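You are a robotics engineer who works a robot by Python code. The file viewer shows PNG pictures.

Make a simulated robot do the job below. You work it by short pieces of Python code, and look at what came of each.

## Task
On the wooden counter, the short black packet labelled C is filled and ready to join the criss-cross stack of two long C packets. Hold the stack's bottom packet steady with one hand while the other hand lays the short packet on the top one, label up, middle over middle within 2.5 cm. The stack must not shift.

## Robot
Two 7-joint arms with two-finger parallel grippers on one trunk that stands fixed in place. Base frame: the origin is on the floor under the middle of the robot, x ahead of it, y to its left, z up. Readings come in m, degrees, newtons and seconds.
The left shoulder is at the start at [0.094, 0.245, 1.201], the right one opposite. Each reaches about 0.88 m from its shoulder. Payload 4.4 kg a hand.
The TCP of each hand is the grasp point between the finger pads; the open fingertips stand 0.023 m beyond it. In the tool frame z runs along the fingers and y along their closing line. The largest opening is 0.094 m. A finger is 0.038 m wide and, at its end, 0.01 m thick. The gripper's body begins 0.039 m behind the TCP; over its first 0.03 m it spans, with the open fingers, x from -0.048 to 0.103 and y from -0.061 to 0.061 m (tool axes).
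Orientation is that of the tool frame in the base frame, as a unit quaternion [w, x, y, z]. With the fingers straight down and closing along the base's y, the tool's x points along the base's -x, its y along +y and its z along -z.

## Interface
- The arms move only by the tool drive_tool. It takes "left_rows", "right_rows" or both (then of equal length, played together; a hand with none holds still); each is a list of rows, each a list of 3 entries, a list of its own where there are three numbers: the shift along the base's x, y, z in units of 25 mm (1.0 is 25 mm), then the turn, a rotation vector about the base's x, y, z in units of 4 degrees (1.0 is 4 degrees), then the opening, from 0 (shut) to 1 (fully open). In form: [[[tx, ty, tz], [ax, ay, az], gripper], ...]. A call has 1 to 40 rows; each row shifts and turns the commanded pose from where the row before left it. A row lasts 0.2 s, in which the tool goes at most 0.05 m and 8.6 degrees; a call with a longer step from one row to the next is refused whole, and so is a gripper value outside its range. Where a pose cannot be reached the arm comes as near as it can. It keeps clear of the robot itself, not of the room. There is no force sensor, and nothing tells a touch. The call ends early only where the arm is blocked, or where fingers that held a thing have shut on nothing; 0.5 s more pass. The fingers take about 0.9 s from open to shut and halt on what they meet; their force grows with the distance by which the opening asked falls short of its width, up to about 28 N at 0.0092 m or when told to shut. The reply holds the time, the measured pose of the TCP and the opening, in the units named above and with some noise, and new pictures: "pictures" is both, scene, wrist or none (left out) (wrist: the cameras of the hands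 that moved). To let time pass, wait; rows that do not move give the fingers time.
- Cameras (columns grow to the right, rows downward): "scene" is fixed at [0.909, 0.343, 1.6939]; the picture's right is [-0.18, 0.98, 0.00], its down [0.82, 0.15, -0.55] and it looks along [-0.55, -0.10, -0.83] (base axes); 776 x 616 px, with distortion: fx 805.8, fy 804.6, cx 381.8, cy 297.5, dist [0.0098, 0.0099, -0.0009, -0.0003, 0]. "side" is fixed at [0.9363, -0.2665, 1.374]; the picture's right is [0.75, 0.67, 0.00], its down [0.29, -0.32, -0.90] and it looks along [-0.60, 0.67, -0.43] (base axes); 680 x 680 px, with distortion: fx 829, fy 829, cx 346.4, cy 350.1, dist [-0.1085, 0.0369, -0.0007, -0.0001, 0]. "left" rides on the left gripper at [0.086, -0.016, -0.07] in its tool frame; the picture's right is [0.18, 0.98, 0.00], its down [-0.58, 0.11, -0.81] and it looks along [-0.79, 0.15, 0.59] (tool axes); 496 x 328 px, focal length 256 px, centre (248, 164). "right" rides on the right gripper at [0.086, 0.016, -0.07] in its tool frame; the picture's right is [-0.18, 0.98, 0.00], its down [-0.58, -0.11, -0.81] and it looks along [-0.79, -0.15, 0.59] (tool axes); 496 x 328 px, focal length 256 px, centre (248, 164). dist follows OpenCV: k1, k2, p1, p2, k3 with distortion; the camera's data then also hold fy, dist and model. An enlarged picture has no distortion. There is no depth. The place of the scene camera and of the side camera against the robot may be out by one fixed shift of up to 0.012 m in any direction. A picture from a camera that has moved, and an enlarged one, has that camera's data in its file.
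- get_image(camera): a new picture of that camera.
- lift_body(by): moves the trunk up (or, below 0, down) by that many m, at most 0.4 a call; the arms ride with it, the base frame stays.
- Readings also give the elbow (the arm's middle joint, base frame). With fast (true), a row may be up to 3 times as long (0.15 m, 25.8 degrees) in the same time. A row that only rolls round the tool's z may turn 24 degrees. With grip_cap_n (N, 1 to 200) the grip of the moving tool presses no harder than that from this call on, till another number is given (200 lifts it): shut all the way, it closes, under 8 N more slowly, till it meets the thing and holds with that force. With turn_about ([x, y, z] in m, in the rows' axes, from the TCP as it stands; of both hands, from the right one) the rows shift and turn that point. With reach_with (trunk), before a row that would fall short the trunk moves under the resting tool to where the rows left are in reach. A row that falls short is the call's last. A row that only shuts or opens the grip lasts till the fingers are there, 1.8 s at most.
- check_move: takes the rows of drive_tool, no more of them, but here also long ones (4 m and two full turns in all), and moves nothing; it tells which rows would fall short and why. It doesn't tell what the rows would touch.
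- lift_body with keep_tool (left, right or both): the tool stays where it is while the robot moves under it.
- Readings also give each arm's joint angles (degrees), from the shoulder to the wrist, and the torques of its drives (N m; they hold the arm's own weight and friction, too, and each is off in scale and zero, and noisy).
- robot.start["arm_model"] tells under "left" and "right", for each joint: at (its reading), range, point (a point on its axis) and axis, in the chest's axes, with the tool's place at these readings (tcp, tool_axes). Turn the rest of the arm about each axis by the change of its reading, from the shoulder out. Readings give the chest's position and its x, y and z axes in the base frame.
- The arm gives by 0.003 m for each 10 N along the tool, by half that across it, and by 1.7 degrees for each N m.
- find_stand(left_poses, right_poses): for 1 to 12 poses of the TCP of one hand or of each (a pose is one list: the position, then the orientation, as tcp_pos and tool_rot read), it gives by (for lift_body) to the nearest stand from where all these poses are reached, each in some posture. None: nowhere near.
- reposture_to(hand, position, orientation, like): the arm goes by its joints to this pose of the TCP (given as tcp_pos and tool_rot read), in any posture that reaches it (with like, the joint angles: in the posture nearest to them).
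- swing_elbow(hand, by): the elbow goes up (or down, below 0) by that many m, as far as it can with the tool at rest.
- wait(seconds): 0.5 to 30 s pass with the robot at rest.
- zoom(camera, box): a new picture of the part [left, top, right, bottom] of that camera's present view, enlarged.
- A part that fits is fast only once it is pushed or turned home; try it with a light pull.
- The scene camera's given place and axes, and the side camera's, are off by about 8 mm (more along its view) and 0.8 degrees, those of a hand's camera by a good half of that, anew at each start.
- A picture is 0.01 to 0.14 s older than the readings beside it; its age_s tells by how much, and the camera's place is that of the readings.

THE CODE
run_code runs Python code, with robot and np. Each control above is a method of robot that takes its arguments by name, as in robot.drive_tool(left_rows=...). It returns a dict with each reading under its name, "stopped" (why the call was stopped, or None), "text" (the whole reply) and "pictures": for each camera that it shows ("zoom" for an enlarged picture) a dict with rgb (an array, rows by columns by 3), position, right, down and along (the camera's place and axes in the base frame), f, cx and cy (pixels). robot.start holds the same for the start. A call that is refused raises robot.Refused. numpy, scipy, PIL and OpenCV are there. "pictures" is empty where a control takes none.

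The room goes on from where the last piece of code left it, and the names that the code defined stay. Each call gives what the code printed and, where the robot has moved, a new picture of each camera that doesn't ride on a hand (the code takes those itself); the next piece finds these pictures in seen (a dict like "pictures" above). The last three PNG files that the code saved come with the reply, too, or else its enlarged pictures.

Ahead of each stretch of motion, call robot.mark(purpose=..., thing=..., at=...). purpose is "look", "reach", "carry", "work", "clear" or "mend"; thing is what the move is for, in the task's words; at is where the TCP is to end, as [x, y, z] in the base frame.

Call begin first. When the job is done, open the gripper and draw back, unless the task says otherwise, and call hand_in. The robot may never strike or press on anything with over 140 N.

Request:
begin()

```text
The code runs in /workdir/runs/start0.
t: 0.0
left_tcp_pos: [0.311, 0.401, 1.2022]
left_tool_rot: [0.0, 0.001, 1.0, 0.0]
left_gripper_width: 0.0942
left_joint angles: [-9.0, 86.6, 55.8, 138.8, 117.5, -115.1, 50.5]
left_joint torques: [2.9, 17.22, 7.05, -3.15, 0.21, 0.04, -0.09]
left_elbow: [0.096, 0.621, 1.2044]
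right_tcp_pos: [0.4546, 0.0628, 1.1818]
right_tool_rot: [0.001, -0.001, 1.0, 0.0]
right_gripper_width: 0.0942
right_joint angles: [101.5, 31.1, -57.5, 110.4, -80.0, 103.5, -77.8]
right_joint torques: [15.81, 3.72, 13.09, -0.8, -0.37, 0.11, 0.28]
right_elbow: [0.4953, -0.2693, 1.2579]
trunk travel left (down, up): [-0.212, 0.176]
chest position: [0.0783, -0.0003, 1.2045]
chest axes: [[0.9828, 0.0004, -0.1846], [-0.0004, 1.0, 0.0], [0.1846, 0.0001, 0.9828]]
at 0 s; pictures: scene, side
```

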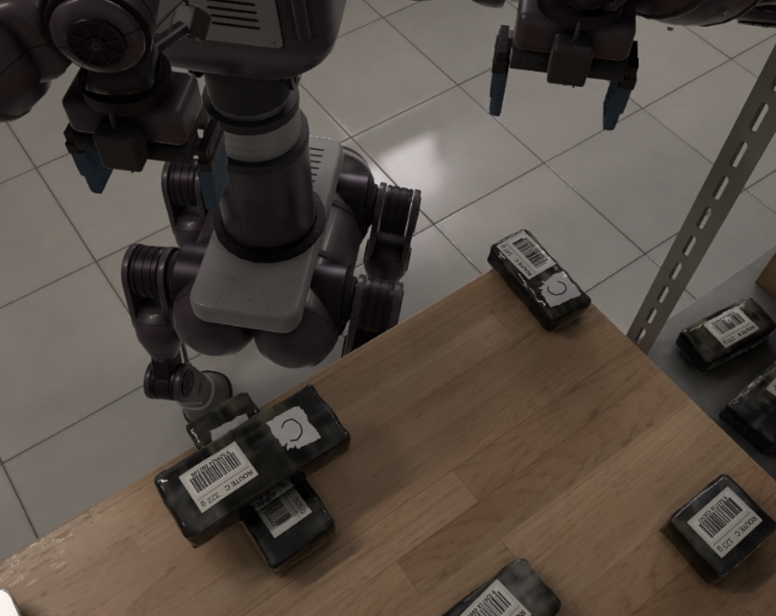

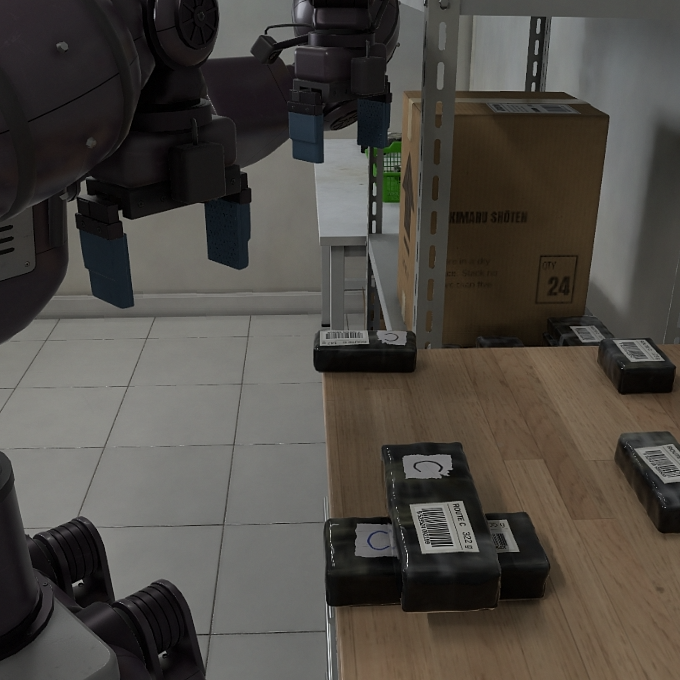

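```python
import os, json
from PIL import Image
print(robot.start.keys())
print(robot.start['text'])
for k,v in robot.start['pictures'].items(): print(k,{a:b for a,b in v.items() if a!='rgb'})
print(robot.start['arm_model'])
def zm(cam, box, name):
    r = robot.zoom(camera=cam, box=box)
    p = r['pictures']['zoom']
    Image.fromarray(p['rgb']).save(name)
    print(name, p['rgb'].shape, {a:b for a,b in p.items() if a!='rgb'})
    return p
zs_short = zm('scene',[470,210,610,350],'zs_short.png')
zd_short = zm('side',[300,290,430,400],'zd_short.png')
zs_stack = zm('scene',[140,360,370,590],'zs_stack.png')
```

```text
dict_keys(['stopped', 'text', 't', 'left_tcp_pos', 'left_tool_rot', 'left_gripper_width', 'left_joint angles', 'left_joint torques', 'left_elbow', 'right_tcp_pos', 'right_tool_rot', 'right_gripper_width', 'right_joint angles', 'right_joint torques', 'right_elbow', 'trunk travel left (down, up)', 'chest position', 'chest axes', 'pictures', 'arm_model'])
t: 0.0
left_tcp_pos: [0.311, 0.401, 1.2022]
left_tool_rot: [0.0, 0.001, 1.0, 0.0]
left_gripper_width: 0.0942
left_joint angles: [-9.0, 86.6, 55.8, 138.8, 117.5, -115.1, 50.5]
left_joint torques: [2.9, 17.22, 7.05, -3.15, 0.21, 0.04, -0.09]
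left_elbow: [0.096, 0.621, 1.2044]
right_tcp_pos: [0.4546, 0.0628, 1.1818]
right_tool_rot: [0.001, -0.001, 1.0, 0.0]
right_gripper_width: 0.0942
right_joint angles: [101.5, 31.1, -57.5, 110.4, -80.0, 103.5, -77.8]
right_joint torques: [15.81, 3.72, 13.09, -0.8, -0.37, 0.11, 0.28]
right_elbow: [0.4953, -0.2693, 1.2579]
trunk travel left (down, up): [-0.212, 0.176]
chest position: [0.0783, -0.0003, 1.2045]
chest axes: [[0.9828, 0.0004, -0.1846], [-0.0004, 1.0, 0.0], [0.1846, 0.0001, 0.9828]]
scene {'position': array([0.909 , 0.343 , 1.6939]), 'right': array([-0.1762,  0.9844,  0.    ]), 'down': array([ 0.8193,  0.1467, -0.5543]), 'along': array([-0.5456, -0.0977, -0.8323]), 'f': 805.8, 'cx': 381.8, 'cy': 297.5, 'fy': 804.6, 'dist': array([ 0.0098,  0.0099, -0.0009, -0.0003,  0.    ]), 'model': 'radial', 'age_s': 0.096}
right {'position': array([0.3687, 0.0787, 1.2517]), 'right': array([1.828e-01, 9.832e-01, 3.000e-04]), 'down': array([ 0.5828, -0.1087,  0.8053]), 'along': array([ 0.7917, -0.1469, -0.5929]), 'f': 255.5, 'cx': 248.0, 'cy': 164.0, 'age_s': 0.032}
left {'position': array([0.2272, 0.3849, 1.2713]), 'right': array([-1.860e-01,  9.826e-01, -9.000e-04]), 'down': array([0.5816, 0.1108, 0.8059]), 'along': array([ 0.7919,  0.1493, -0.5921]), 'f': 255.5, 'cx': 248.0, 'cy': 164.0, 'age_s': 0.024}
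side {'position': array([ 0.9363, -0.2665,  1.374 ]), 'right': array([0.7463, 0.6656, 0.    ]), 'down': array([ 0.2874, -0.3222, -0.902 ]), 'along': array([-0.6004,  0.6732, -0.4317]), 'f': 829.0, 'cx': 346.4, 'cy': 350.1, 'fy': 829.0, 'dist': array([-1.085e-01,  3.690e-02, -7.000e-04, -1.000e-04,  0.000e+00]), 'model': 'radial', 'age_s': 0.09}
{'left': {'at': [-9.05, 86.58, 55.75, 138.83, 117.49, -115.1, 50.51], 'range': [[-66.0, 170.0], [-23.0, 147.0], [-147.0, 147.0], [2.0, 144.0], [-164.0, 164.0], [-115.0, 115.0], [-172.0, 172.0]], 'point': [[0.02, 0.1708, 0.0], [0.0166, 0.2447, 0.0003], [0.0103, 0.3567, -0.006], [0.0173, 0.6204, 0.0027], [0.0862, 0.5658, 0.0768], [0.2008, 0.4016, 0.1998], [0.211, 0.4016, 0.1457]], 'axis': [[0.0, -0.9553, -0.2955], [0.9876, 0.0465, -0.1502], [0.0553, -0.9969, 0.0555], [0.7335, 0.0029, -0.6797], [-0.4876, 0.6989, -0.5233], [-0.7586, -0.6358, -0.1423], [-0.1845, 0.0001, 0.9828]], 'slides': [False, False, False, False, False, False, False], 'tcp': [0.2307, 0.4015, 0.0406], 'tool_axes': [[-0.9828, 0.0001, -0.1845], [0.0001, 1.0, -0.0001], [0.1845, -0.0001, -0.9828]]}, 'right': {'at': [101.47, 31.08, -57.51, 110.43, -80.04, 103.5, -77.76], 'range': [[-66.0, 170.0], [-23.0, 147.0], [-147.0, 147.0], [2.0, 144.0], [-164.0, 164.0], [-115.0, 115.0], [-172.0, 172.0]], 'point': [[0.02, -0.1708, 0.0], [0.0414, -0.237, 0.025], [0.1483, -0.2564, 0.0537], [0.4005, -0.2714, 0.1301], [0.4026, -0.161, 0.1622], [0.3447, 0.0623, 0.2072], [0.3548, 0.0623, 0.1531]], 'axis': [[0.0, -0.9553, 0.2955], [0.1989, -0.2896, -0.9363], [0.9514, -0.1722, 0.2554], [-0.2941, -0.2614, 0.9194], [-0.2462, 0.9501, 0.1914], [-0.9605, -0.2127, -0.1796], [0.1838, 0.0, -0.983]], 'slides': [False, False, False, False, False, False, False], 'tcp': [0.3745, 0.0623, 0.0479], 'tool_axes':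 [[-0.983, -0.0006, -0.1838], [-0.0006, 1.0, -0.0001], [0.1838, 0.0, -0.983]]}}
zs_short.png (616, 776, 3) {'position': array([0.909 , 0.343 , 1.6939]), 'right': array([-0.1762,  0.9844,  0.    ]), 'down': array([ 0.8193,  0.1467, -0.5543]), 'along': array([-0.5456, -0.0977, -0.8323]), 'f': 3538.8, 'cx': -306.5, 'cy': 384.5, 'age_s': 0.096}
zd_short.png (680, 680, 3) {'position': array([ 0.9363, -0.2665,  1.374 ]), 'right': array([0.7463, 0.6656, 0.    ]), 'down': array([ 0.2874, -0.3222, -0.902 ]), 'along': array([-0.6004,  0.6732, -0.4317]), 'f': 4332.7, 'cx': 242.5, 'cy': 366.4, 'age_s': 0.09}
zs_stack.png (616, 776, 3) {'position': array([0.909 , 0.343 , 1.6939]), 'right': array([-0.1762,  0.9844,  0.    ]), 'down': array([ 0.8193,  0.1467, -0.5543]), 'along': array([-0.5456, -0.0977, -0.8323]), 'f': 2154.6, 'cx': 726.6, 'cy': -167.4, 'age_s': 0.096}
at 0 s; pictures: zs_short.png, zd_short.png, zs_stack.png
```

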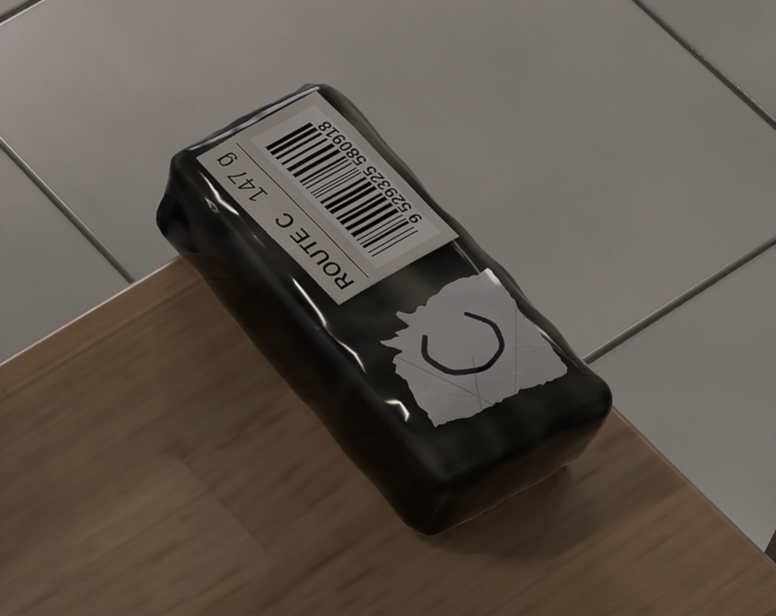

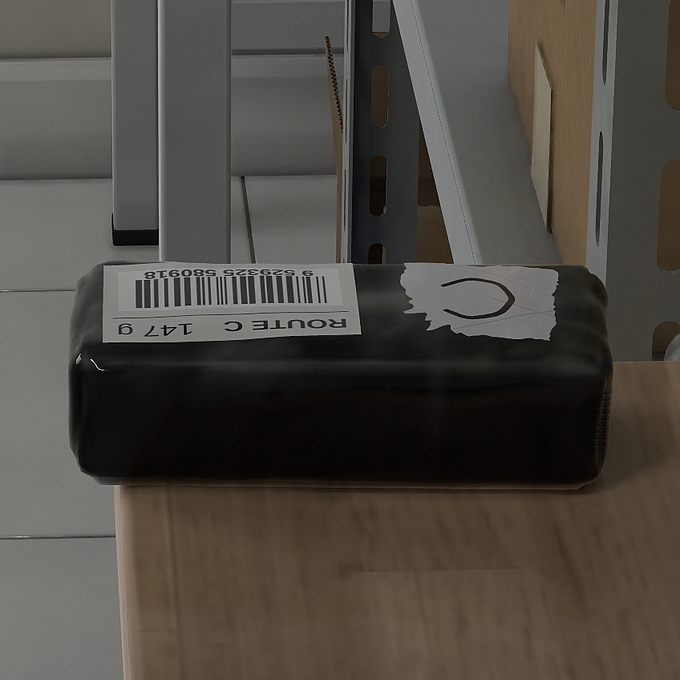

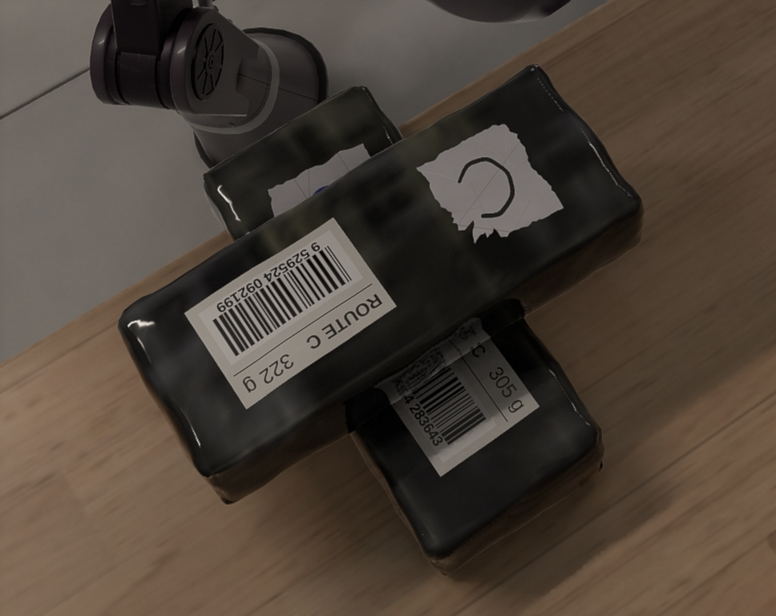

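```python
zd_stack = zm('side',[305,410,565,650],'zd_stack.png')
zs_o = zm('scene',[640,460,776,600],'zs_o.png')
zd_o = zm('side',[520,300,680,550],'zd_o.png')
```

```text
zd_stack.png (680, 680, 3) {'position': array([ 0.9363, -0.2665,  1.374 ]), 'right': array([0.7463, 0.6656, 0.    ]), 'down': array([ 0.2874, -0.3222, -0.902 ]), 'along': array([-0.6004,  0.6732, -0.4317]), 'f': 2123.5, 'cx': 107.5, 'cy': -129.7, 'age_s': 0.09}
zs_o.png (616, 776, 3) {'position': array([0.909 , 0.343 , 1.6939]), 'right': array([-0.1762,  0.9844,  0.    ]), 'down': array([ 0.8193,  0.1467, -0.5543]), 'along': array([-0.5456, -0.0977, -0.8323]), 'f': 3543.0, 'cx': -1002.1, 'cy': -714.6, 'age_s': 0.096}
zd_o.png (680, 680, 3) {'position': array([ 0.9363, -0.2665,  1.374 ]), 'right': array([0.7463, 0.6656, 0.    ]), 'down': array([ 0.2874, -0.3222, -0.902 ]), 'along': array([-0.6004,  0.6732, -0.4317]), 'f': 2204.3, 'cx': -290.9, 'cy': 135.2, 'age_s': 0.09}
at 0 s; pictures: zd_stack.png, zs_o.png, zd_o.png
```

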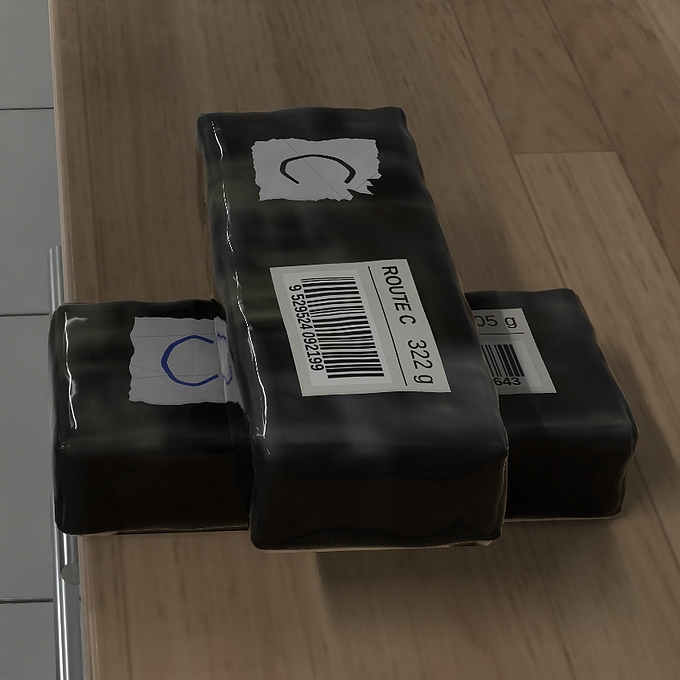

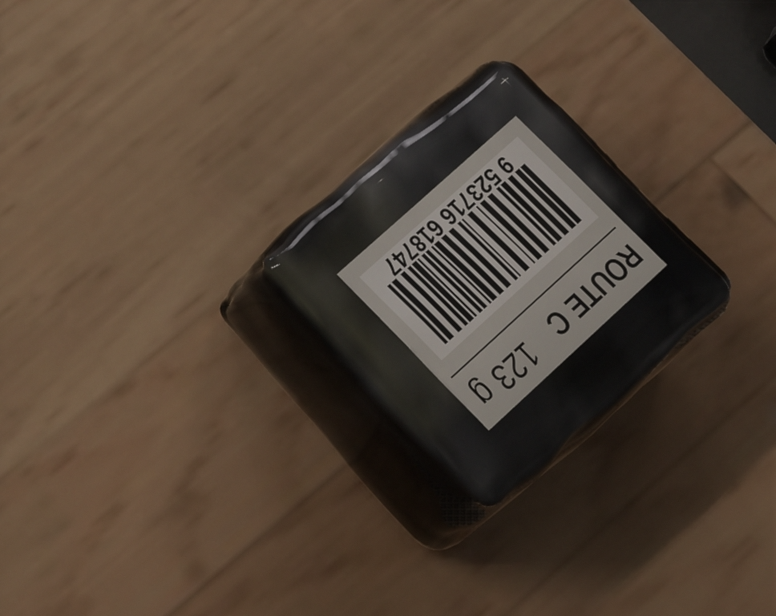

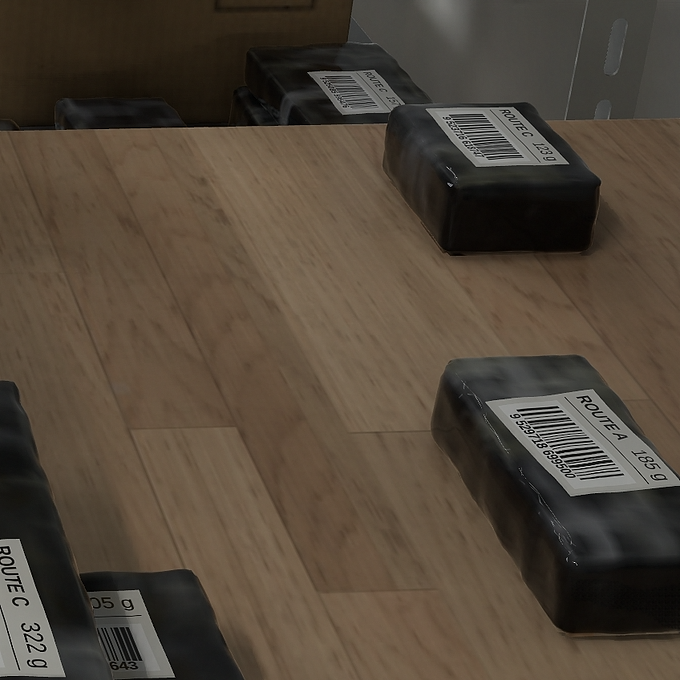

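```python
for c in ['left','right']:
    p = robot.get_image(camera=c)['pictures'][c]
    Image.fromarray(p['rgb']).resize((992,656),Image.LANCZOS).save(c+'0.png')
    globals()['h0_'+c]=p
```

```text
at 0 s; pictures: left0.png, right0.png
```

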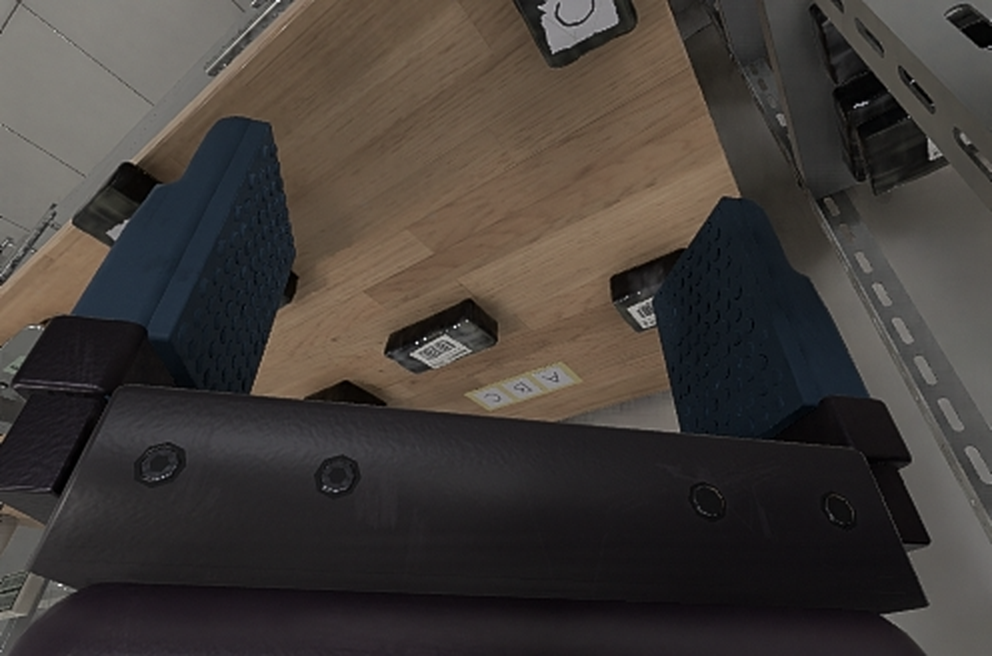

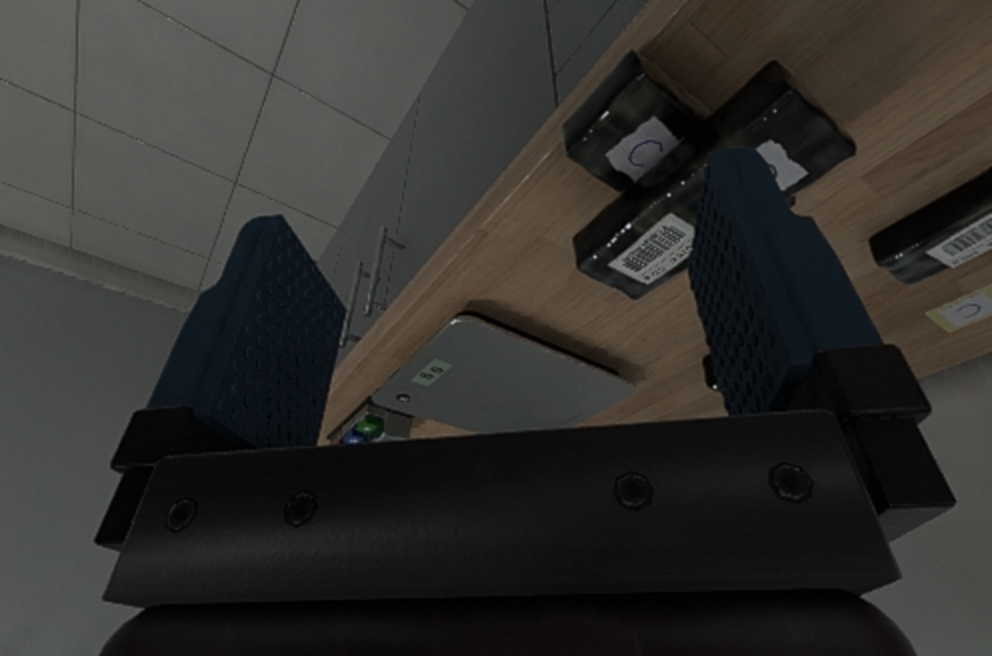

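```python
import cv2
np.set_printoptions(precision=4, suppress=True)
def ray(p, uv):
    u,v = uv
    fx=p['f']; fy=p.get('fy',fx)
    if 'dist' in p and p['dist'] is not None:
        K=np.array([[fx,0,p['cx']],[0,fy,p['cy']],[0,0,1.]])
        x,y = cv2.undistortPoints(np.array([[[u,v]]],float),K,np.array(p['dist'],float))[0,0]
    else:
        x=(u-p['cx'])/fx; y=(v-p['cy'])/fy
    d = np.array(p['along'])+x*np.array(p['right'])+y*np.array(p['down'])
    return np.array(p['position'],float), d/np.linalg.norm(d)
def tri(*obs):
    A=np.zeros((3,3)); b=np.zeros(3); rs=[]
    for p,uv in obs:
        o,d=ray(p,uv); M=np.eye(3)-np.outer(d,d); A+=M; b+=M@o; rs.append((o,M))
    X=np.linalg.solve(A,b)
    return X, [round(float(np.linalg.norm(M@(X-o))),4) for o,M in rs]
def onz(p,uv,z):
    o,d=ray(p,uv); return o+d*(z-o[2])/d[2]
def proj(p,X):
    d=np.array(X)-p['position']; x=d@p['right']/(d@p['along']); y=d@p['down']/(d@p['along'])
    if 'dist' in p and p['dist'] is not None:
        k1,k2,p1,p2,k3=p['dist']; r2=x*x+y*y; s=1+k1*r2+k2*r2*r2
        x,y = x*s+2*p1*x*y+p2*(r2+2*x*x), y*s+p1*(r2+2*y*y)+2*p2*x*y
    return np.array([p['cx']+p['f']*x, p['cy']+p.get('fy',p['f'])*y])
pairs_short=[((196,157),(103,342)),((338,305),(361,334)),((457,236),(353,264)),((318,92),(104,266)),((566,372),(558,271)),((436,426),(549,340))]
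pairs_top=[((397,305),(407,259)),((246,409),(450,391)),((333,218),(270,267)),((184,314),(304,398)),((504,124),(252,141)),((562,207),(376,140))]
pairs_bot=[((539,405),(523,309)),((441,476),(556,393)),((363,144),(133,318)),((270,188),(129,401))]
for a,b in pairs_short: print('short',*tri((zs_short,a),(zd_short,b)))
for a,b in pairs_top: print('top',*tri((zs_stack,a),(zd_stack,b)))
for a,b in pairs_bot: print('bot',*tri((zs_stack,a),(zd_stack,b)))
pairs_o=[((516,116),(425,109)),((667,265),(515,107)),((490,430),(569,164)),((337,273),(467,166))]
for a,b in pairs_o: print('other',*tri((zs_o,a),(zd_o,b)))
zs_L=zm('scene',[470,0,660,150],'zs_L.png')
zd_L=zm('side',[260,40,410,190],'zd_L.png')
```

```text
short [0.3279 0.3722 0.956 ] [0.0032, 0.0032]
short [0.3697 0.4125 0.9571] [0.003, 0.003]
short [0.3427 0.4412 0.9568] [0.0028, 0.0028]
short [0.3005 0.4019 0.9564] [0.0035, 0.0035]
short [0.3802 0.4707 0.9565] [0.0026, 0.0026]
short [0.4021 0.4395 0.9565] [0.0027, 0.0027]
top [0.6577 0.1836 0.9942] [0.0026, 0.0026]
top [0.7004 0.1431 0.9924] [0.0031, 0.0031]
top [0.6302 0.1531 0.9942] [0.0031, 0.0031]
top [0.673  0.1128 0.9937] [0.0029, 0.0029]
top [0.5842 0.2033 0.9942] [0.0034, 0.0034]
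top [0.6127 0.2311 0.9941] [0.0024, 0.0024]
bot [0.6707 0.2334 0.9544] [0.0023, 0.0023]
bot [0.7002 0.2055 0.9536] [0.0028, 0.0028]
bot [0.5838 0.1453 0.9559] [0.0036, 0.0036]
bot [0.6072 0.1159 0.9544] [0.003, 0.003]
other [0.5796 0.6174 0.9572] [0.0009, 0.0009]
other [0.608 0.647 0.957] [0.0004, 0.0004]
other [0.6491 0.6087 0.9559] [0.0007, 0.0007]
other [0.6189 0.5787 0.9551] [0.0026, 0.0026]
zs_L.png (616, 776, 3) {'position': array([0.909 , 0.343 , 1.6939]), 'right': array([-0.1762,  0.9844,  0.    ]), 'down': array([ 0.8193,  0.1467, -0.5543]), 'along': array([-0.5456, -0.0977, -0.8323]), 'f': 3297.1, 'cx': -360.4, 'cy': 1217.2, 'age_s': 0.096}
zd_L.png (680, 680, 3) {'position': array([ 0.9363, -0.2665,  1.374 ]), 'right': array([0.7463, 0.6656, 0.    ]), 'down': array([ 0.2874, -0.3222, -0.902 ]), 'along': array([-0.6004,  0.6732, -0.4317]), 'f': 3655.3, 'cx': 391.0, 'cy': 1388.4, 'age_s': 0.09}
at 0 s; pictures: zs_L.png, zd_L.png
```

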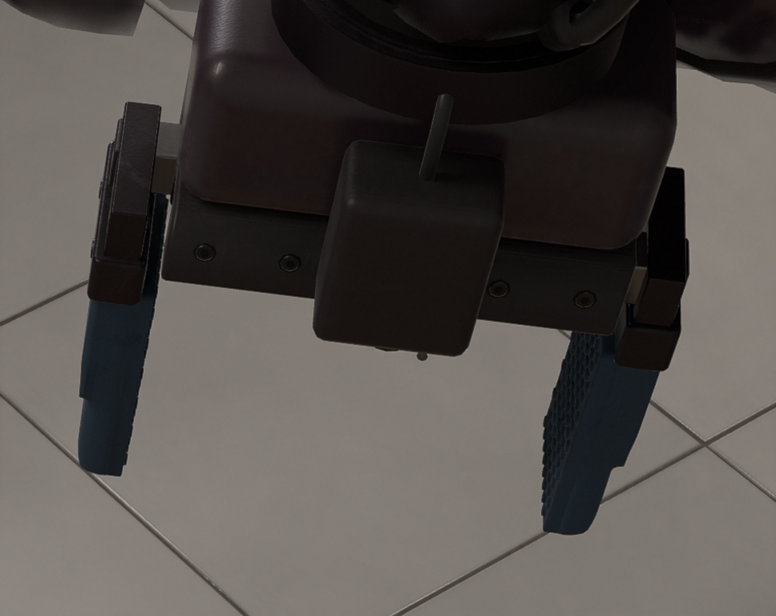

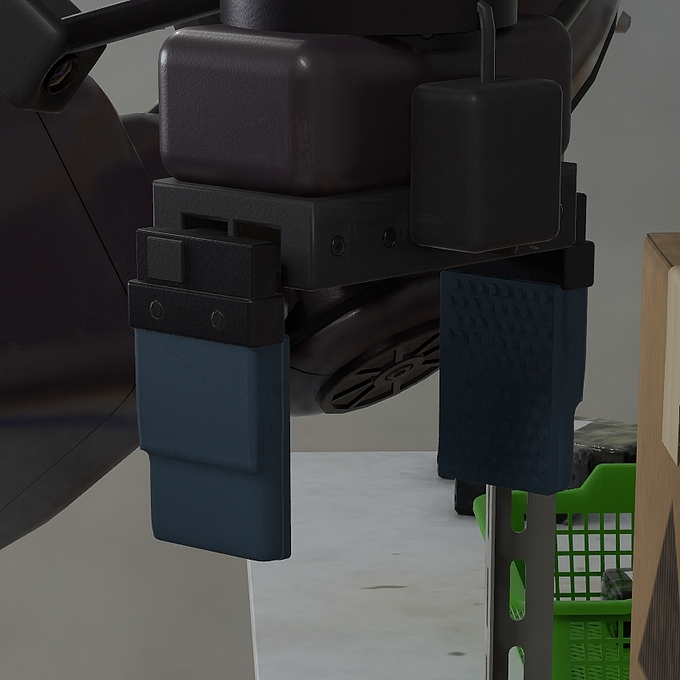

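```python
zs_R=zm('scene',[50,80,250,230],'zs_R.png')
zd_R=zm('side',[60,130,270,330],'zd_R.png')
```

```text
zs_R.png (616, 776, 3) {'position': array([0.909 , 0.343 , 1.6939]), 'right': array([-0.1762,  0.9844,  0.    ]), 'down': array([ 0.8193,  0.1467, -0.5543]), 'along': array([-0.5456, -0.0977, -0.8323]), 'f': 3136.8, 'cx': 1288.2, 'cy': 861.9, 'age_s': 0.096}
zd_R.png (680, 680, 3) {'position': array([ 0.9363, -0.2665,  1.374 ]), 'right': array([0.7463, 0.6656, 0.    ]), 'down': array([ 0.2874, -0.3222, -0.902 ]), 'along': array([-0.6004,  0.6732, -0.4317]), 'f': 2614.5, 'cx': 921.0, 'cy': 725.5, 'age_s': 0.09}
at 0 s; pictures: zs_R.png, zd_R.png
```

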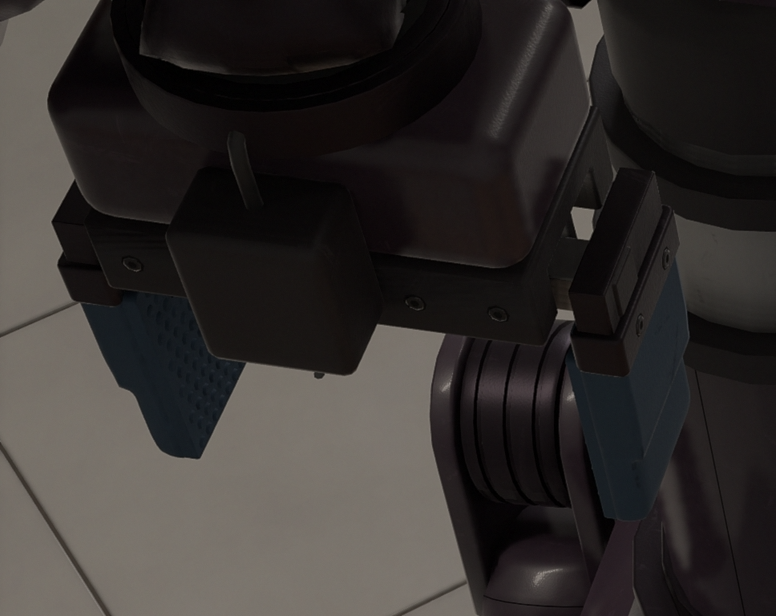

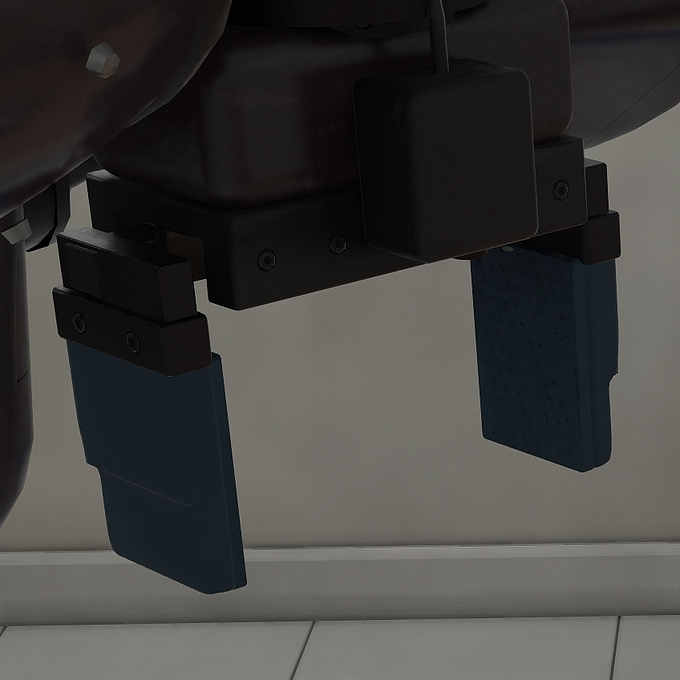

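```python
from scipy.spatial.transform import Rotation as Rot
from scipy.optimize import least_squares
L0=np.array(robot.start['left_tcp_pos']); R0=np.array(robot.start['right_tcp_pos'])
known=[(zs_L,(122,475),L0+[.019,-.047,-.023]),(zs_L,(545,531),L0+[.019,.047,-.023]),
(zd_L,(290,558),L0+[.019,-.047,-.023]),(zd_L,(556,494),L0+[.019,.047,-.023]),(zd_L,(439,476),L0+[-.019,.047,-.023]),
(zs_R,(200,458),R0+[.019,-.047,-.023]),(zs_R,(604,516),R0+[.019,.047,-.023]),
(zd_R,(246,586),R0+[.019,-.047,-.023]),(zd_R,(584,472),R0+[.019,.047,-.023]),(zd_R,(483,437),R0+[-.019,.047,-.023])]
for p,uv,X in known: 
    e=proj(p,X)-uv; print(uv, proj(p,X), e/p['f']*((X-p['position'])@p['along']))
print(tri((zs_L,(122,475)),(zd_L,(290,558))), L0+[.019,-.047,-.023])
print(tri((zs_L,(545,531)),(zd_L,(556,494))), L0+[.019,.047,-.023])
print(tri((zs_R,(200,458)),(zd_R,(246,586))), R0+[.019,-.047,-.023])
print(tri((zs_R,(604,516)),(zd_R,(584,472))), R0+[.019,.047,-.023])
zr0=zm('right',[270,15,440,160],'zr0.png')
zl0=zm('left',[240,0,340,60],'zl0.png')
```

```text
(122, 475) [140.2264 385.5623] [ 0.0041 -0.0202]
(545, 531) [562.1311 437.0981] [ 0.0038 -0.0209]
(290, 558) [224.3408 550.5378] [-0.0156 -0.0018]
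(556, 494) [481.8377 488.4502] [-0.0189 -0.0014]
(439, 476) [370.7643 468.0835] [-0.0178 -0.0021]
(200, 458) [211.5207 387.498 ] [ 0.0026 -0.0161]
(604, 516) [608.8152 442.6191] [ 0.0011 -0.0165]
(246, 586) [187.0574 586.4334] [-0.0126  0.0001]
(584, 472) [523.6176 473.6434] [-0.0144  0.0004]
(483, 437) [423.0076 438.3842] [-0.0148  0.0003]
(array([0.3563, 0.3516, 1.1799]), [0.0027, 0.0027]) [0.33   0.354  1.1792]
(array([0.3595, 0.4441, 1.1812]), [0.0021, 0.0021]) [0.33   0.448  1.1792]
(array([0.4928, 0.02  , 1.161 ]), [0.0026, 0.0026]) [0.4736 0.0158 1.1588]
(array([0.4932, 0.1143, 1.161 ]), [0.0025, 0.0025]) [0.4736 0.1098 1.1588]
zr0.png (328, 496, 3) {'position': array([0.3687, 0.0787, 1.2517]), 'right': array([0.1828, 0.9832, 0.0003]), 'down': array([ 0.5828, -0.1087,  0.8053]), 'along': array([ 0.7917, -0.1469, -0.5929]), 'f': 577.9, 'cx': 6.0, 'cy': 337.0, 'age_s': 0.032}
zl0.png (328, 496, 3) {'position': array([0.2272, 0.3849, 1.2713]), 'right': array([-0.186 ,  0.9826, -0.0009]), 'down': array([0.5816, 0.1108, 0.8059]), 'along': array([ 0.7919,  0.1493, -0.5921]), 'f': 1267.2, 'cx': 39.7, 'cy': 813.4, 'age_s': 0.024}
at 0 s; pictures: zr0.png, zl0.png
```

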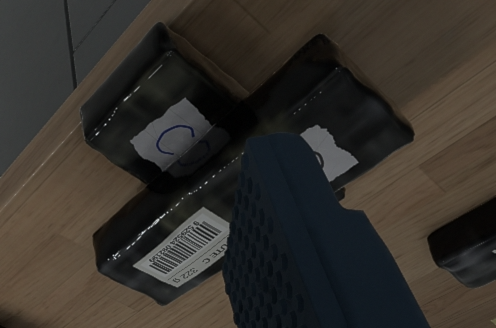

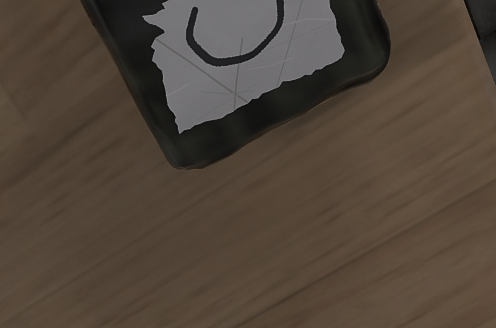

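```python
def zm2(cam, box, name, s=2, gain=1.6):
    r = robot.zoom(camera=cam, box=box)
    p = dict(r['pictures']['zoom'])
    im=Image.fromarray(p['rgb']); im=im.resize((im.width*s,im.height*s),Image.LANCZOS)
    a=(255*np.clip((np.array(im)/255.)**0.8*gain,0,1)).astype(np.uint8)
    Image.fromarray(a).save(name)
    p['rgb']=a; p['f']*=s; p['cx']*=s; p['cy']*=s
    p['cam']=cam
    for h in ('left','right'):
        if h+'_tcp_pos' in r: p[h+'_tcp']=np.array(r[h+'_tcp_pos']); p[h+'_rot']=np.array(r[h+'_tool_rot'])
    return p
zr1=zm2('right',[275,40,425,155],'zr1.png')
zl1=zm2('left',[180,110,350,215],'zl1.png')
zs_A=zm2('scene',[430,530,580,616],'zs_A.png',s=1,gain=1.2)
print(zr1.keys())
```

```text
dict_keys(['position', 'right', 'down', 'along', 'f', 'cx', 'cy', 'age_s', 'rgb', 'cam'])
at 0 s; pictures: zr1.png, zl1.png, zs_A.png
```

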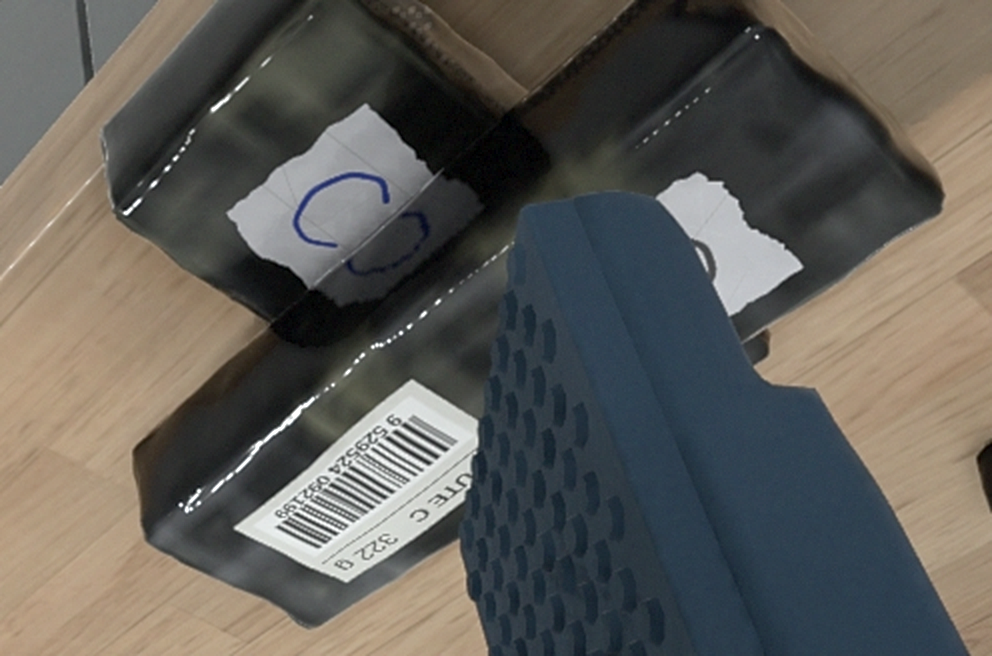

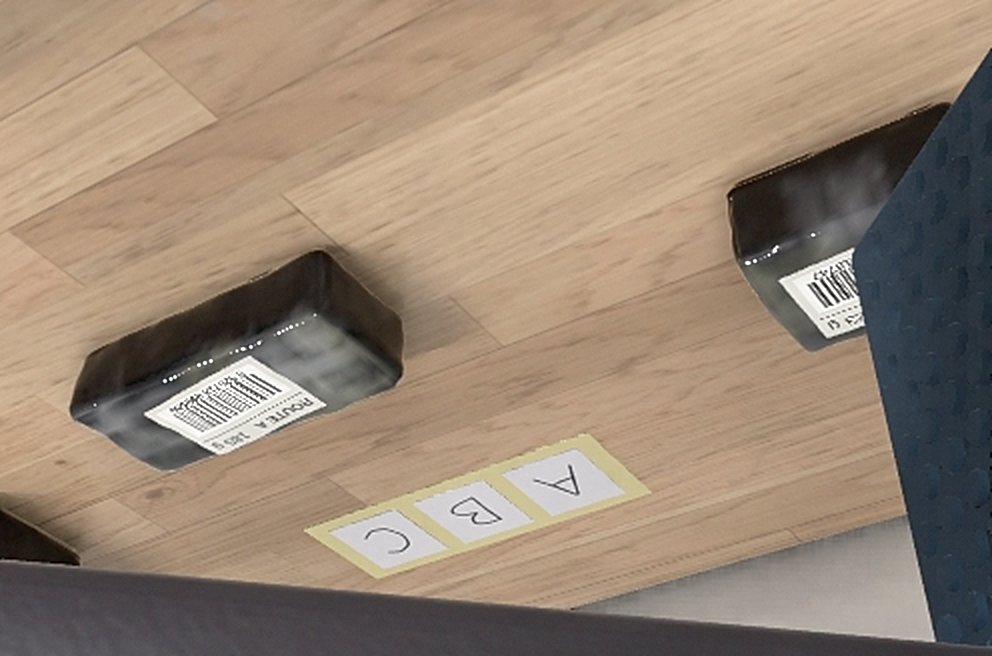

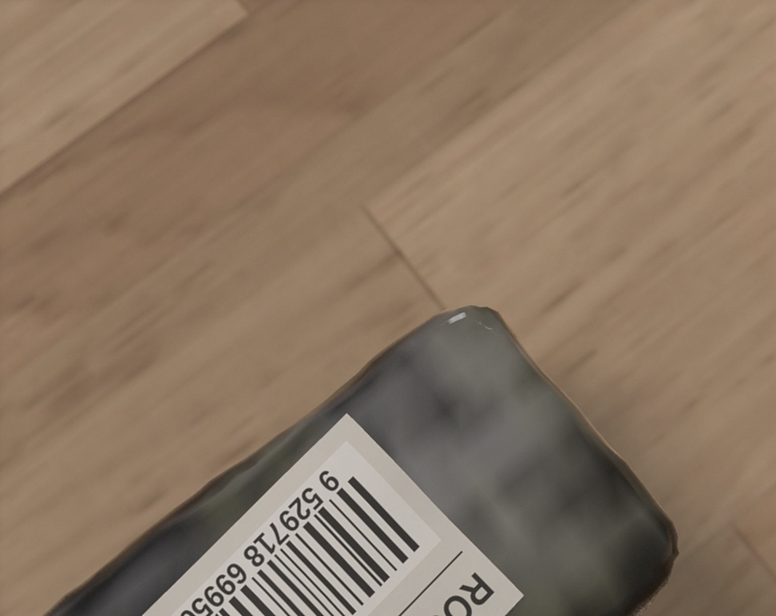

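```python
for p in (zs_short,zs_stack,zs_o,zs_L,zs_R,zs_A): p['cam']='scene'
for p in (zd_short,zd_stack,zd_o,zd_L,zd_R): p['cam']='side'
for p in (zl0,zl1,h0_left): p['cam']='left'
for p in (zr0,zr1,h0_right): p['cam']='right'
S0=dict(robot.start['pictures']['scene']); S0['cam']='scene'
D0=dict(robot.start['pictures']['side']); D0['cam']='side'
F={}
for i,(a,b) in enumerate(pairs_short): F['s%d'%i]=[(zs_short,a),(zd_short,b)]
for i,(a,b) in enumerate(pairs_top): F['t%d'%i]=[(zs_stack,a),(zd_stack,b)]
for i,(a,b) in enumerate(pairs_bot): F['b%d'%i]=[(zs_stack,a),(zd_stack,b)]
for i,(a,b) in enumerate(pairs_o): F['o%d'%i]=[(zs_o,a),(zd_o,b)]
F['s5'].append((zl0,(180,132))); F['s4'].append((zl0,(344,56)))
F['t2'].append((zr1,(411,380))); F['t3'].append((zr1,(234,527))); F['t1'].append((zr1,(347,583)))
F['t5'].append((zr1,(802,267)));F['t4'].append((zr1,(698,172)))
F['b2'].append((zr1,(365,103))); F['b3'].append((zr1,(227,214)))
F['o3'].append((zl1,(779,279))); F['o2'].append((zl1,(828,339)))
F['a0']=[(zs_A,(346,414)),(zd_o,(485,402)),(zl1,(250,356))]
F['a1']=[(zs_A,(524,595)),(zd_o,(591,389)),(zl1,(327,404))]
F['a2']=[(zd_o,(570,495)),(zl1,(144,413))]
F['p0']=[(zs_A,(246,14)),(zd_o,(238,427)),(zl1,(217,120))]
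F['p1']=[(zd_o,(131,430)),(zl1,(138,45))]
F['p2']=[(zs_A,(363,207)),(zd_o,(346,432)),(zl1,(282,194))]
known2=list(known)+[(h0_left,(135,61.5),L0+[-.019,-.047,-.023]),(h0_left,(361,98.5),L0+[-.019,.047,-.023]),(h0_left,(327,151.5),L0+[.019,.047,-.023]),
 (h0_right,(141.5,107.5),R0+[-.019,-.047,-.023]),(h0_right,(355,75.5),R0+[-.019,.047,-.023]),(h0_right,(172.5,154),R0+[.019,-.047,-.023]),(h0_right,(344,132),R0+[.019,.047,-.023])]
for p,uv,X in known2[10:]: print(uv,proj(p,X))
cams=['scene','side','left','right']
def corr(p,C):
    c=C[p['cam']]; B=np.array([p['right'],p['down'],p['along']]).T
    U,_,Vt=np.linalg.svd(B); B=U@Vt
    q=dict(p); q['position']=np.array(p['position'])+B@c[:3]
    B2=B@Rot.from_rotvec(c[3:]).as_matrix()
    q['right'],q['down'],q['along']=B2.T
    return q
def BA(F,known,sig_k=0.001):
    names=list(F)
    x0=np.concatenate([np.zeros(24)]+[tri(*F[n])[0] for n in names])
    def res(x):
        C={c:x[6*i:6*i+6] for i,c in enumerate(cams)}; r=[]; cache={}
        def cc(p):
            if id(p) not in cache: cache[id(p)]=corr(p,C)
            return cache[id(p)]
        for c in cams:
            s=(0.009,0.8) if c in('scene','side') else (0.003,0.4)
            r+=list(C[c][:3]/s[0])+list(np.degrees(C[c][3:])/s[1])
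        for p,uv,X in known:
            q=cc(p); r+=list((proj(q,X)-uv)/q['f']*((X-q['position'])@q['along'])/sig_k)
        for i,n in enumerate(names):
            X=x[24+3*i:27+3*i]
            for p,uv in F[n]:
                q=cc(p); r+=list((proj(q,X)-uv)/q['f']*((X-q['position'])@q['along'])/0.0007)
        return np.array(r)
    s=least_squares(res,x0,loss='soft_l1',f_scale=2.0)
    C={c:s.x[6*i:6*i+6] for i,c in enumerate(cams)}
    P={n:s.x[24+3*i:27+3*i] for i,n in enumerate(names)}
    r=res(s.x); print('rms',np.sqrt(np.mean(r[24:]**2)),'max',np.abs(r[24:]).max())
    for c in cams: print(c,C[c][:3],np.degrees(C[c][3:]))
    return C,P
C,P=BA(F,known2)
for n in P: print(n,P[n], tri(*[(corr(p,C),uv) for p,uv in F[n]])[1])
```

```text
(135, 61.5) [141.1597  63.1483]
(361, 98.5) [358.8996  98.5132]
(327, 151.5) [323.518  150.9167]
(141.5, 107.5) [139.8577 100.8558]
(355, 75.5) [353.6281  67.2   ]
(172.5, 154) [173.9775 152.1423]
(344, 132) [343.1237 131.3699]
rms 0.5005350947271789 max 2.868875395465455
scene [-0.007  -0.006  -0.0021] [ 0.9229  0.7943 -0.3433]
side [-0.008   0.0019  0.0001] [ 0.2131 -0.4974 -0.3533]
left [ 0.0006 -0.0008  0.0038] [-0.053  -0.1525 -0.2993]
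right [-0.001  -0.0019 -0.0006] [-0.0072  0.3339 -0.2444]
s0 [0.2963 0.3773 0.9482] [0.0001, 0.0001]
s1 [0.3396 0.4185 0.9497] [0.0001, 0.0001]
s2 [0.311  0.4482 0.9492] [0.0002, 0.0002]
s3 [0.2672 0.4081 0.9484] [0.0002, 0.0002]
s4 [0.3493 0.479  0.9485] [0.0005, 0.0003, 0.0003]
s5 [0.373  0.4461 0.9491] [0.0001, 0.0001, 0.0001]
t0 [0.6397 0.1831 0.9892] [0.0002, 0.0002]
t1 [0.6836 0.142  0.9872] [0.0003, 0.0003, 0.0003]
t2 [0.6115 0.152  0.9886] [0.0002, 0.0003, 0.0003]
t3 [0.6554 0.1114 0.9878] [0.0002, 0.0003, 0.0003]
t4 [0.5645 0.2031 0.9893] [0.0005, 0.0007, 0.0004]
t5 [0.5934 0.2314 0.989 ] [0.0002, 0.0002, 0.0]
b0 [0.6523 0.2341 0.9488] [0.0005, 0.0005]
b1 [0.6826 0.2057 0.948 ] [0.0, 0.0]
b2 [0.5635 0.1449 0.9493] [0.0003, 0.0004, 0.0003]
b3 [0.5879 0.1148 0.948 ] [0.0005, 0.0004, 0.0003]
o0 [0.5557 0.6275 0.951 ] [0.0002, 0.0002]
o1 [0.5848 0.6577 0.9511] [0.0004, 0.0004]
o2 [0.6275 0.6178 0.9502] [0.0001, 0.0002, 0.0001]
o3 [0.5974 0.5867 0.9503] [0.0014, 0.0017, 0.0005]
a0 [0.6832 0.4144 0.947 ] [0.0001, 0.0001, 0.0001]
a1 [0.7083 0.4474 0.9478] [0.0002, 0.0001, 0.0001]
a2 [0.7298 0.3779 0.9471] [0.0001, 0.0001]
p0 [0.5997 0.3919 0.9106] [0.0004, 0.0006, 0.0003]
p1 [0.5707 0.3637 0.91  ] [0.0001, 0.0001]
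p2 [0.6326 0.4179 0.9102] [0.0004, 0.0006, 0.0003]
at 0 s; pictures: none, as the robot has not moved
```

```python
def projv(p,X):
    d=X-p['position']; w=d@p['along']; x=d@p['right']/w; y=d@p['down']/w
    if 'dist' in p and p['dist'] is not None:
        k1,k2,p1,p2,k3=p['dist']; r2=x*x+y*y; s=1+k1*r2+k2*r2*r2
        x,y = x*s+2*p1*x*y+p2*(r2+2*x*x), y*s+p1*(r2+2*y*y)+2*p2*x*y
    return (p['cx']+p['f']*x).astype(np.float32),(p['cy']+p.get('fy',p['f'])*y).astype(np.float32)
def rect(p,c,ang,half=(0.12,0.06),ppm=4000,gain=1.5):
    q=corr(p,C); a=np.radians(ang); u=np.array([np.cos(a),np.sin(a),0]); v=np.array([-np.sin(a),np.cos(a),0])
    W=int(2*half[0]*ppm);H=int(2*half[1]*ppm)
    uu,vv=np.meshgrid((np.arange(W)-W/2)/ppm,-(np.arange(H)-H/2)/ppm)
    X=np.array(c)+uu[...,None]*u+vv[...,None]*v
    mx,my=projv(q,X); im=cv2.remap(p['rgb'],mx,my,cv2.INTER_LINEAR)
    im=np.ascontiguousarray((255*np.clip((im/255.)**0.7*gain,0,1)).astype(np.uint8))
    for k in range(-30,31):
        x=int(W/2+k*0.01*ppm); y=int(H/2+k*0.01*ppm)
        cv2.line(im,(x,H//2-4),(x,H//2+4),(255,0,0) if k%5 else (0,255,0),1); cv2.line(im,(W//2-4,y),(W//2+4,y),(255,0,0) if k%5 else (0,255,0),1)
    return im
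def oz(p,uv,z): return onz(corr(p,C),uv,z)
for nm,p,pts,z in [('short',zs_short,[(172,155),(318,83),(611,392),(442,490)],0.945),('short',zd_short,[(72,362),(88,265),(596,265),(612,358)],0.945),
  ('top',zs_stack,[(119,315),(536,64),(641,200),(206,476)],0.984),('top',zd_stack,[(252,455),(198,114),(404,107),(508,452)],0.984),
  ('bot',zs_stack,[(204,176),(364,86),(601,437),(434,558)],0.945),('bot',zd_stack,[(55,448),(54,304),(573,289),(637,428)],0.945)]:
    Q=np.array([oz(p,uv,z) for uv in pts]); print(nm,Q[:,:2].tolist().__repr__()[:0],Q[:,:2].round(4).tolist(),'c',Q.mean(0))
    for i in range(4):
        e=Q[(i+1)%4]-Q[i]; print('   ',round(np.linalg.norm(e),4),round(np.degrees(np.arctan2(e[1],e[0])),1))
print('edge',oz(zs_short,(0,365),.91),oz(zs_short,(180,257),.91),oz(zs_stack,(0,365),.91),oz(zs_stack,(605,0),.91), oz(zd_stack,(50,0),.91),oz(zd_stack,(84,679),.91))
print('side edge',oz(zs_short,(612,405),.91),oz(zs_short,(775,578),.91),oz(zs_o,(632,0),.91))
```

```text
short  [[0.294, 0.371], [0.2613, 0.4082], [0.3511, 0.491], [0.3896, 0.4493]] c [0.324  0.4299 0.945 ]
    0.0496 131.3
    0.1221 42.7
    0.0568 -47.2
    0.1236 -140.7
short  [[0.294, 0.3695], [0.2584, 0.4114], [0.349, 0.4946], [0.3844, 0.4555]] c [0.3214 0.4328 0.945 ]
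    0.055 130.3
    0.123 42.6
    0.0528 -47.9
    0.1248 -136.5
top  [[0.6585, 0.088], [0.5359, 0.2084], [0.5831, 0.258], [0.7073, 0.1351]] c [0.6212 0.1724 0.984 ]
    0.1718 135.5
    0.0684 46.3
    0.1747 -44.7
    0.0678 -136.1
top  [[0.6568, 0.0874], [0.5344, 0.21], [0.584, 0.2616], [0.7072, 0.1351]] c [0.6206 0.1735 0.984 ]
    0.1732 135.0
    0.0716 46.1
    0.1765 -45.8
    0.0694 -136.6
bot  [[0.5858, 0.0879], [0.5374, 0.1374], [0.658, 0.2577], [0.7098, 0.2099]] c [0.6227 0.1732 0.945 ]
    0.0693 134.3
    0.1703 44.9
    0.0705 -42.7
    0.1739 -135.5
bot  [[0.584, 0.0863], [0.5354, 0.1368], [0.6568, 0.259], [0.7076, 0.2116]] c [0.6209 0.1734 0.945 ]
    0.0701 133.9
    0.1723 45.2
    0.0695 -43.0
    0.1761 -134.6
edge [0.3469 0.3336 0.91  ] [0.3013 0.3783 0.91  ] [0.6599 0.0249 0.91  ] [0.4625 0.2171 0.91  ] [0.3476 0.3307 0.91  ] [0.6282 0.0513 0.91  ]
side edge [0.3296 0.4986 0.91  ] [0.3773 0.5423 0.91  ] [0.5014 0.673  0.91  ]
at 0 s; pictures: none, as the robot has not moved
```

```python
cS=np.array([0.322,0.432]); aS=43.
cT=np.array([0.621,0.173]); aT=135.; aB=45.3
Image.fromarray(np.vstack([rect(zs_short,[*cS,.946],aS,half=(.1,.045)),rect(zd_short,[*cS,.946],aS,half=(.1,.045))])).save('r1.png')
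Image.fromarray(np.vstack([rect(zs_stack,[*cT,.946],aB,half=(.11,.05),ppm=3000),rect(zd_stack,[*cT,.946],aB,half=(.11,.05),ppm=3000),rect(zr0,[*cT,.946],aB,half=(.11,.05),ppm=3000)])).save('r2.png')
Image.fromarray(np.vstack([rect(zs_stack,[*cT,.985],aT,half=(.11,.05),ppm=3000),rect(zd_stack,[*cT,.985],aT,half=(.11,.05),ppm=3000),rect(zr0,[*cT,.985],aT,half=(.11,.05),ppm=3000)])).save('r3.png')
# shelf post: vertical line
for p,uvs in [(S0,[(628,335),(776,40),(650,345),(776,115)]),(D0,[(418,340),(425,20),(443,340),(458,20)])]:
    for uv in uvs:
        o,d=ray(corr(p,C),uv); print(p['cam'],uv,o[:2],np.degrees(np.arctan2(d[1],d[0])))
```

```text
scene (628, 335) [0.9065 0.3355] 158.99575096543316
scene (776, 40) [0.9065 0.3355] 159.0906984129729
scene (650, 345) [0.9065 0.3355] 156.3573693104979
scene (776, 115) [0.9065 0.3355] 156.54119607728674
side (418, 340) [ 0.9308 -0.2724] 126.84860313137771
side (425, 20) [ 0.9308 -0.2724] 127.20512174396517
side (443, 340) [ 0.9308 -0.2724] 124.96494095105193
side (458, 20) [ 0.9308 -0.2724] 125.0701493605757
at 0 s; pictures: r1.png, r2.png, r3.png
```

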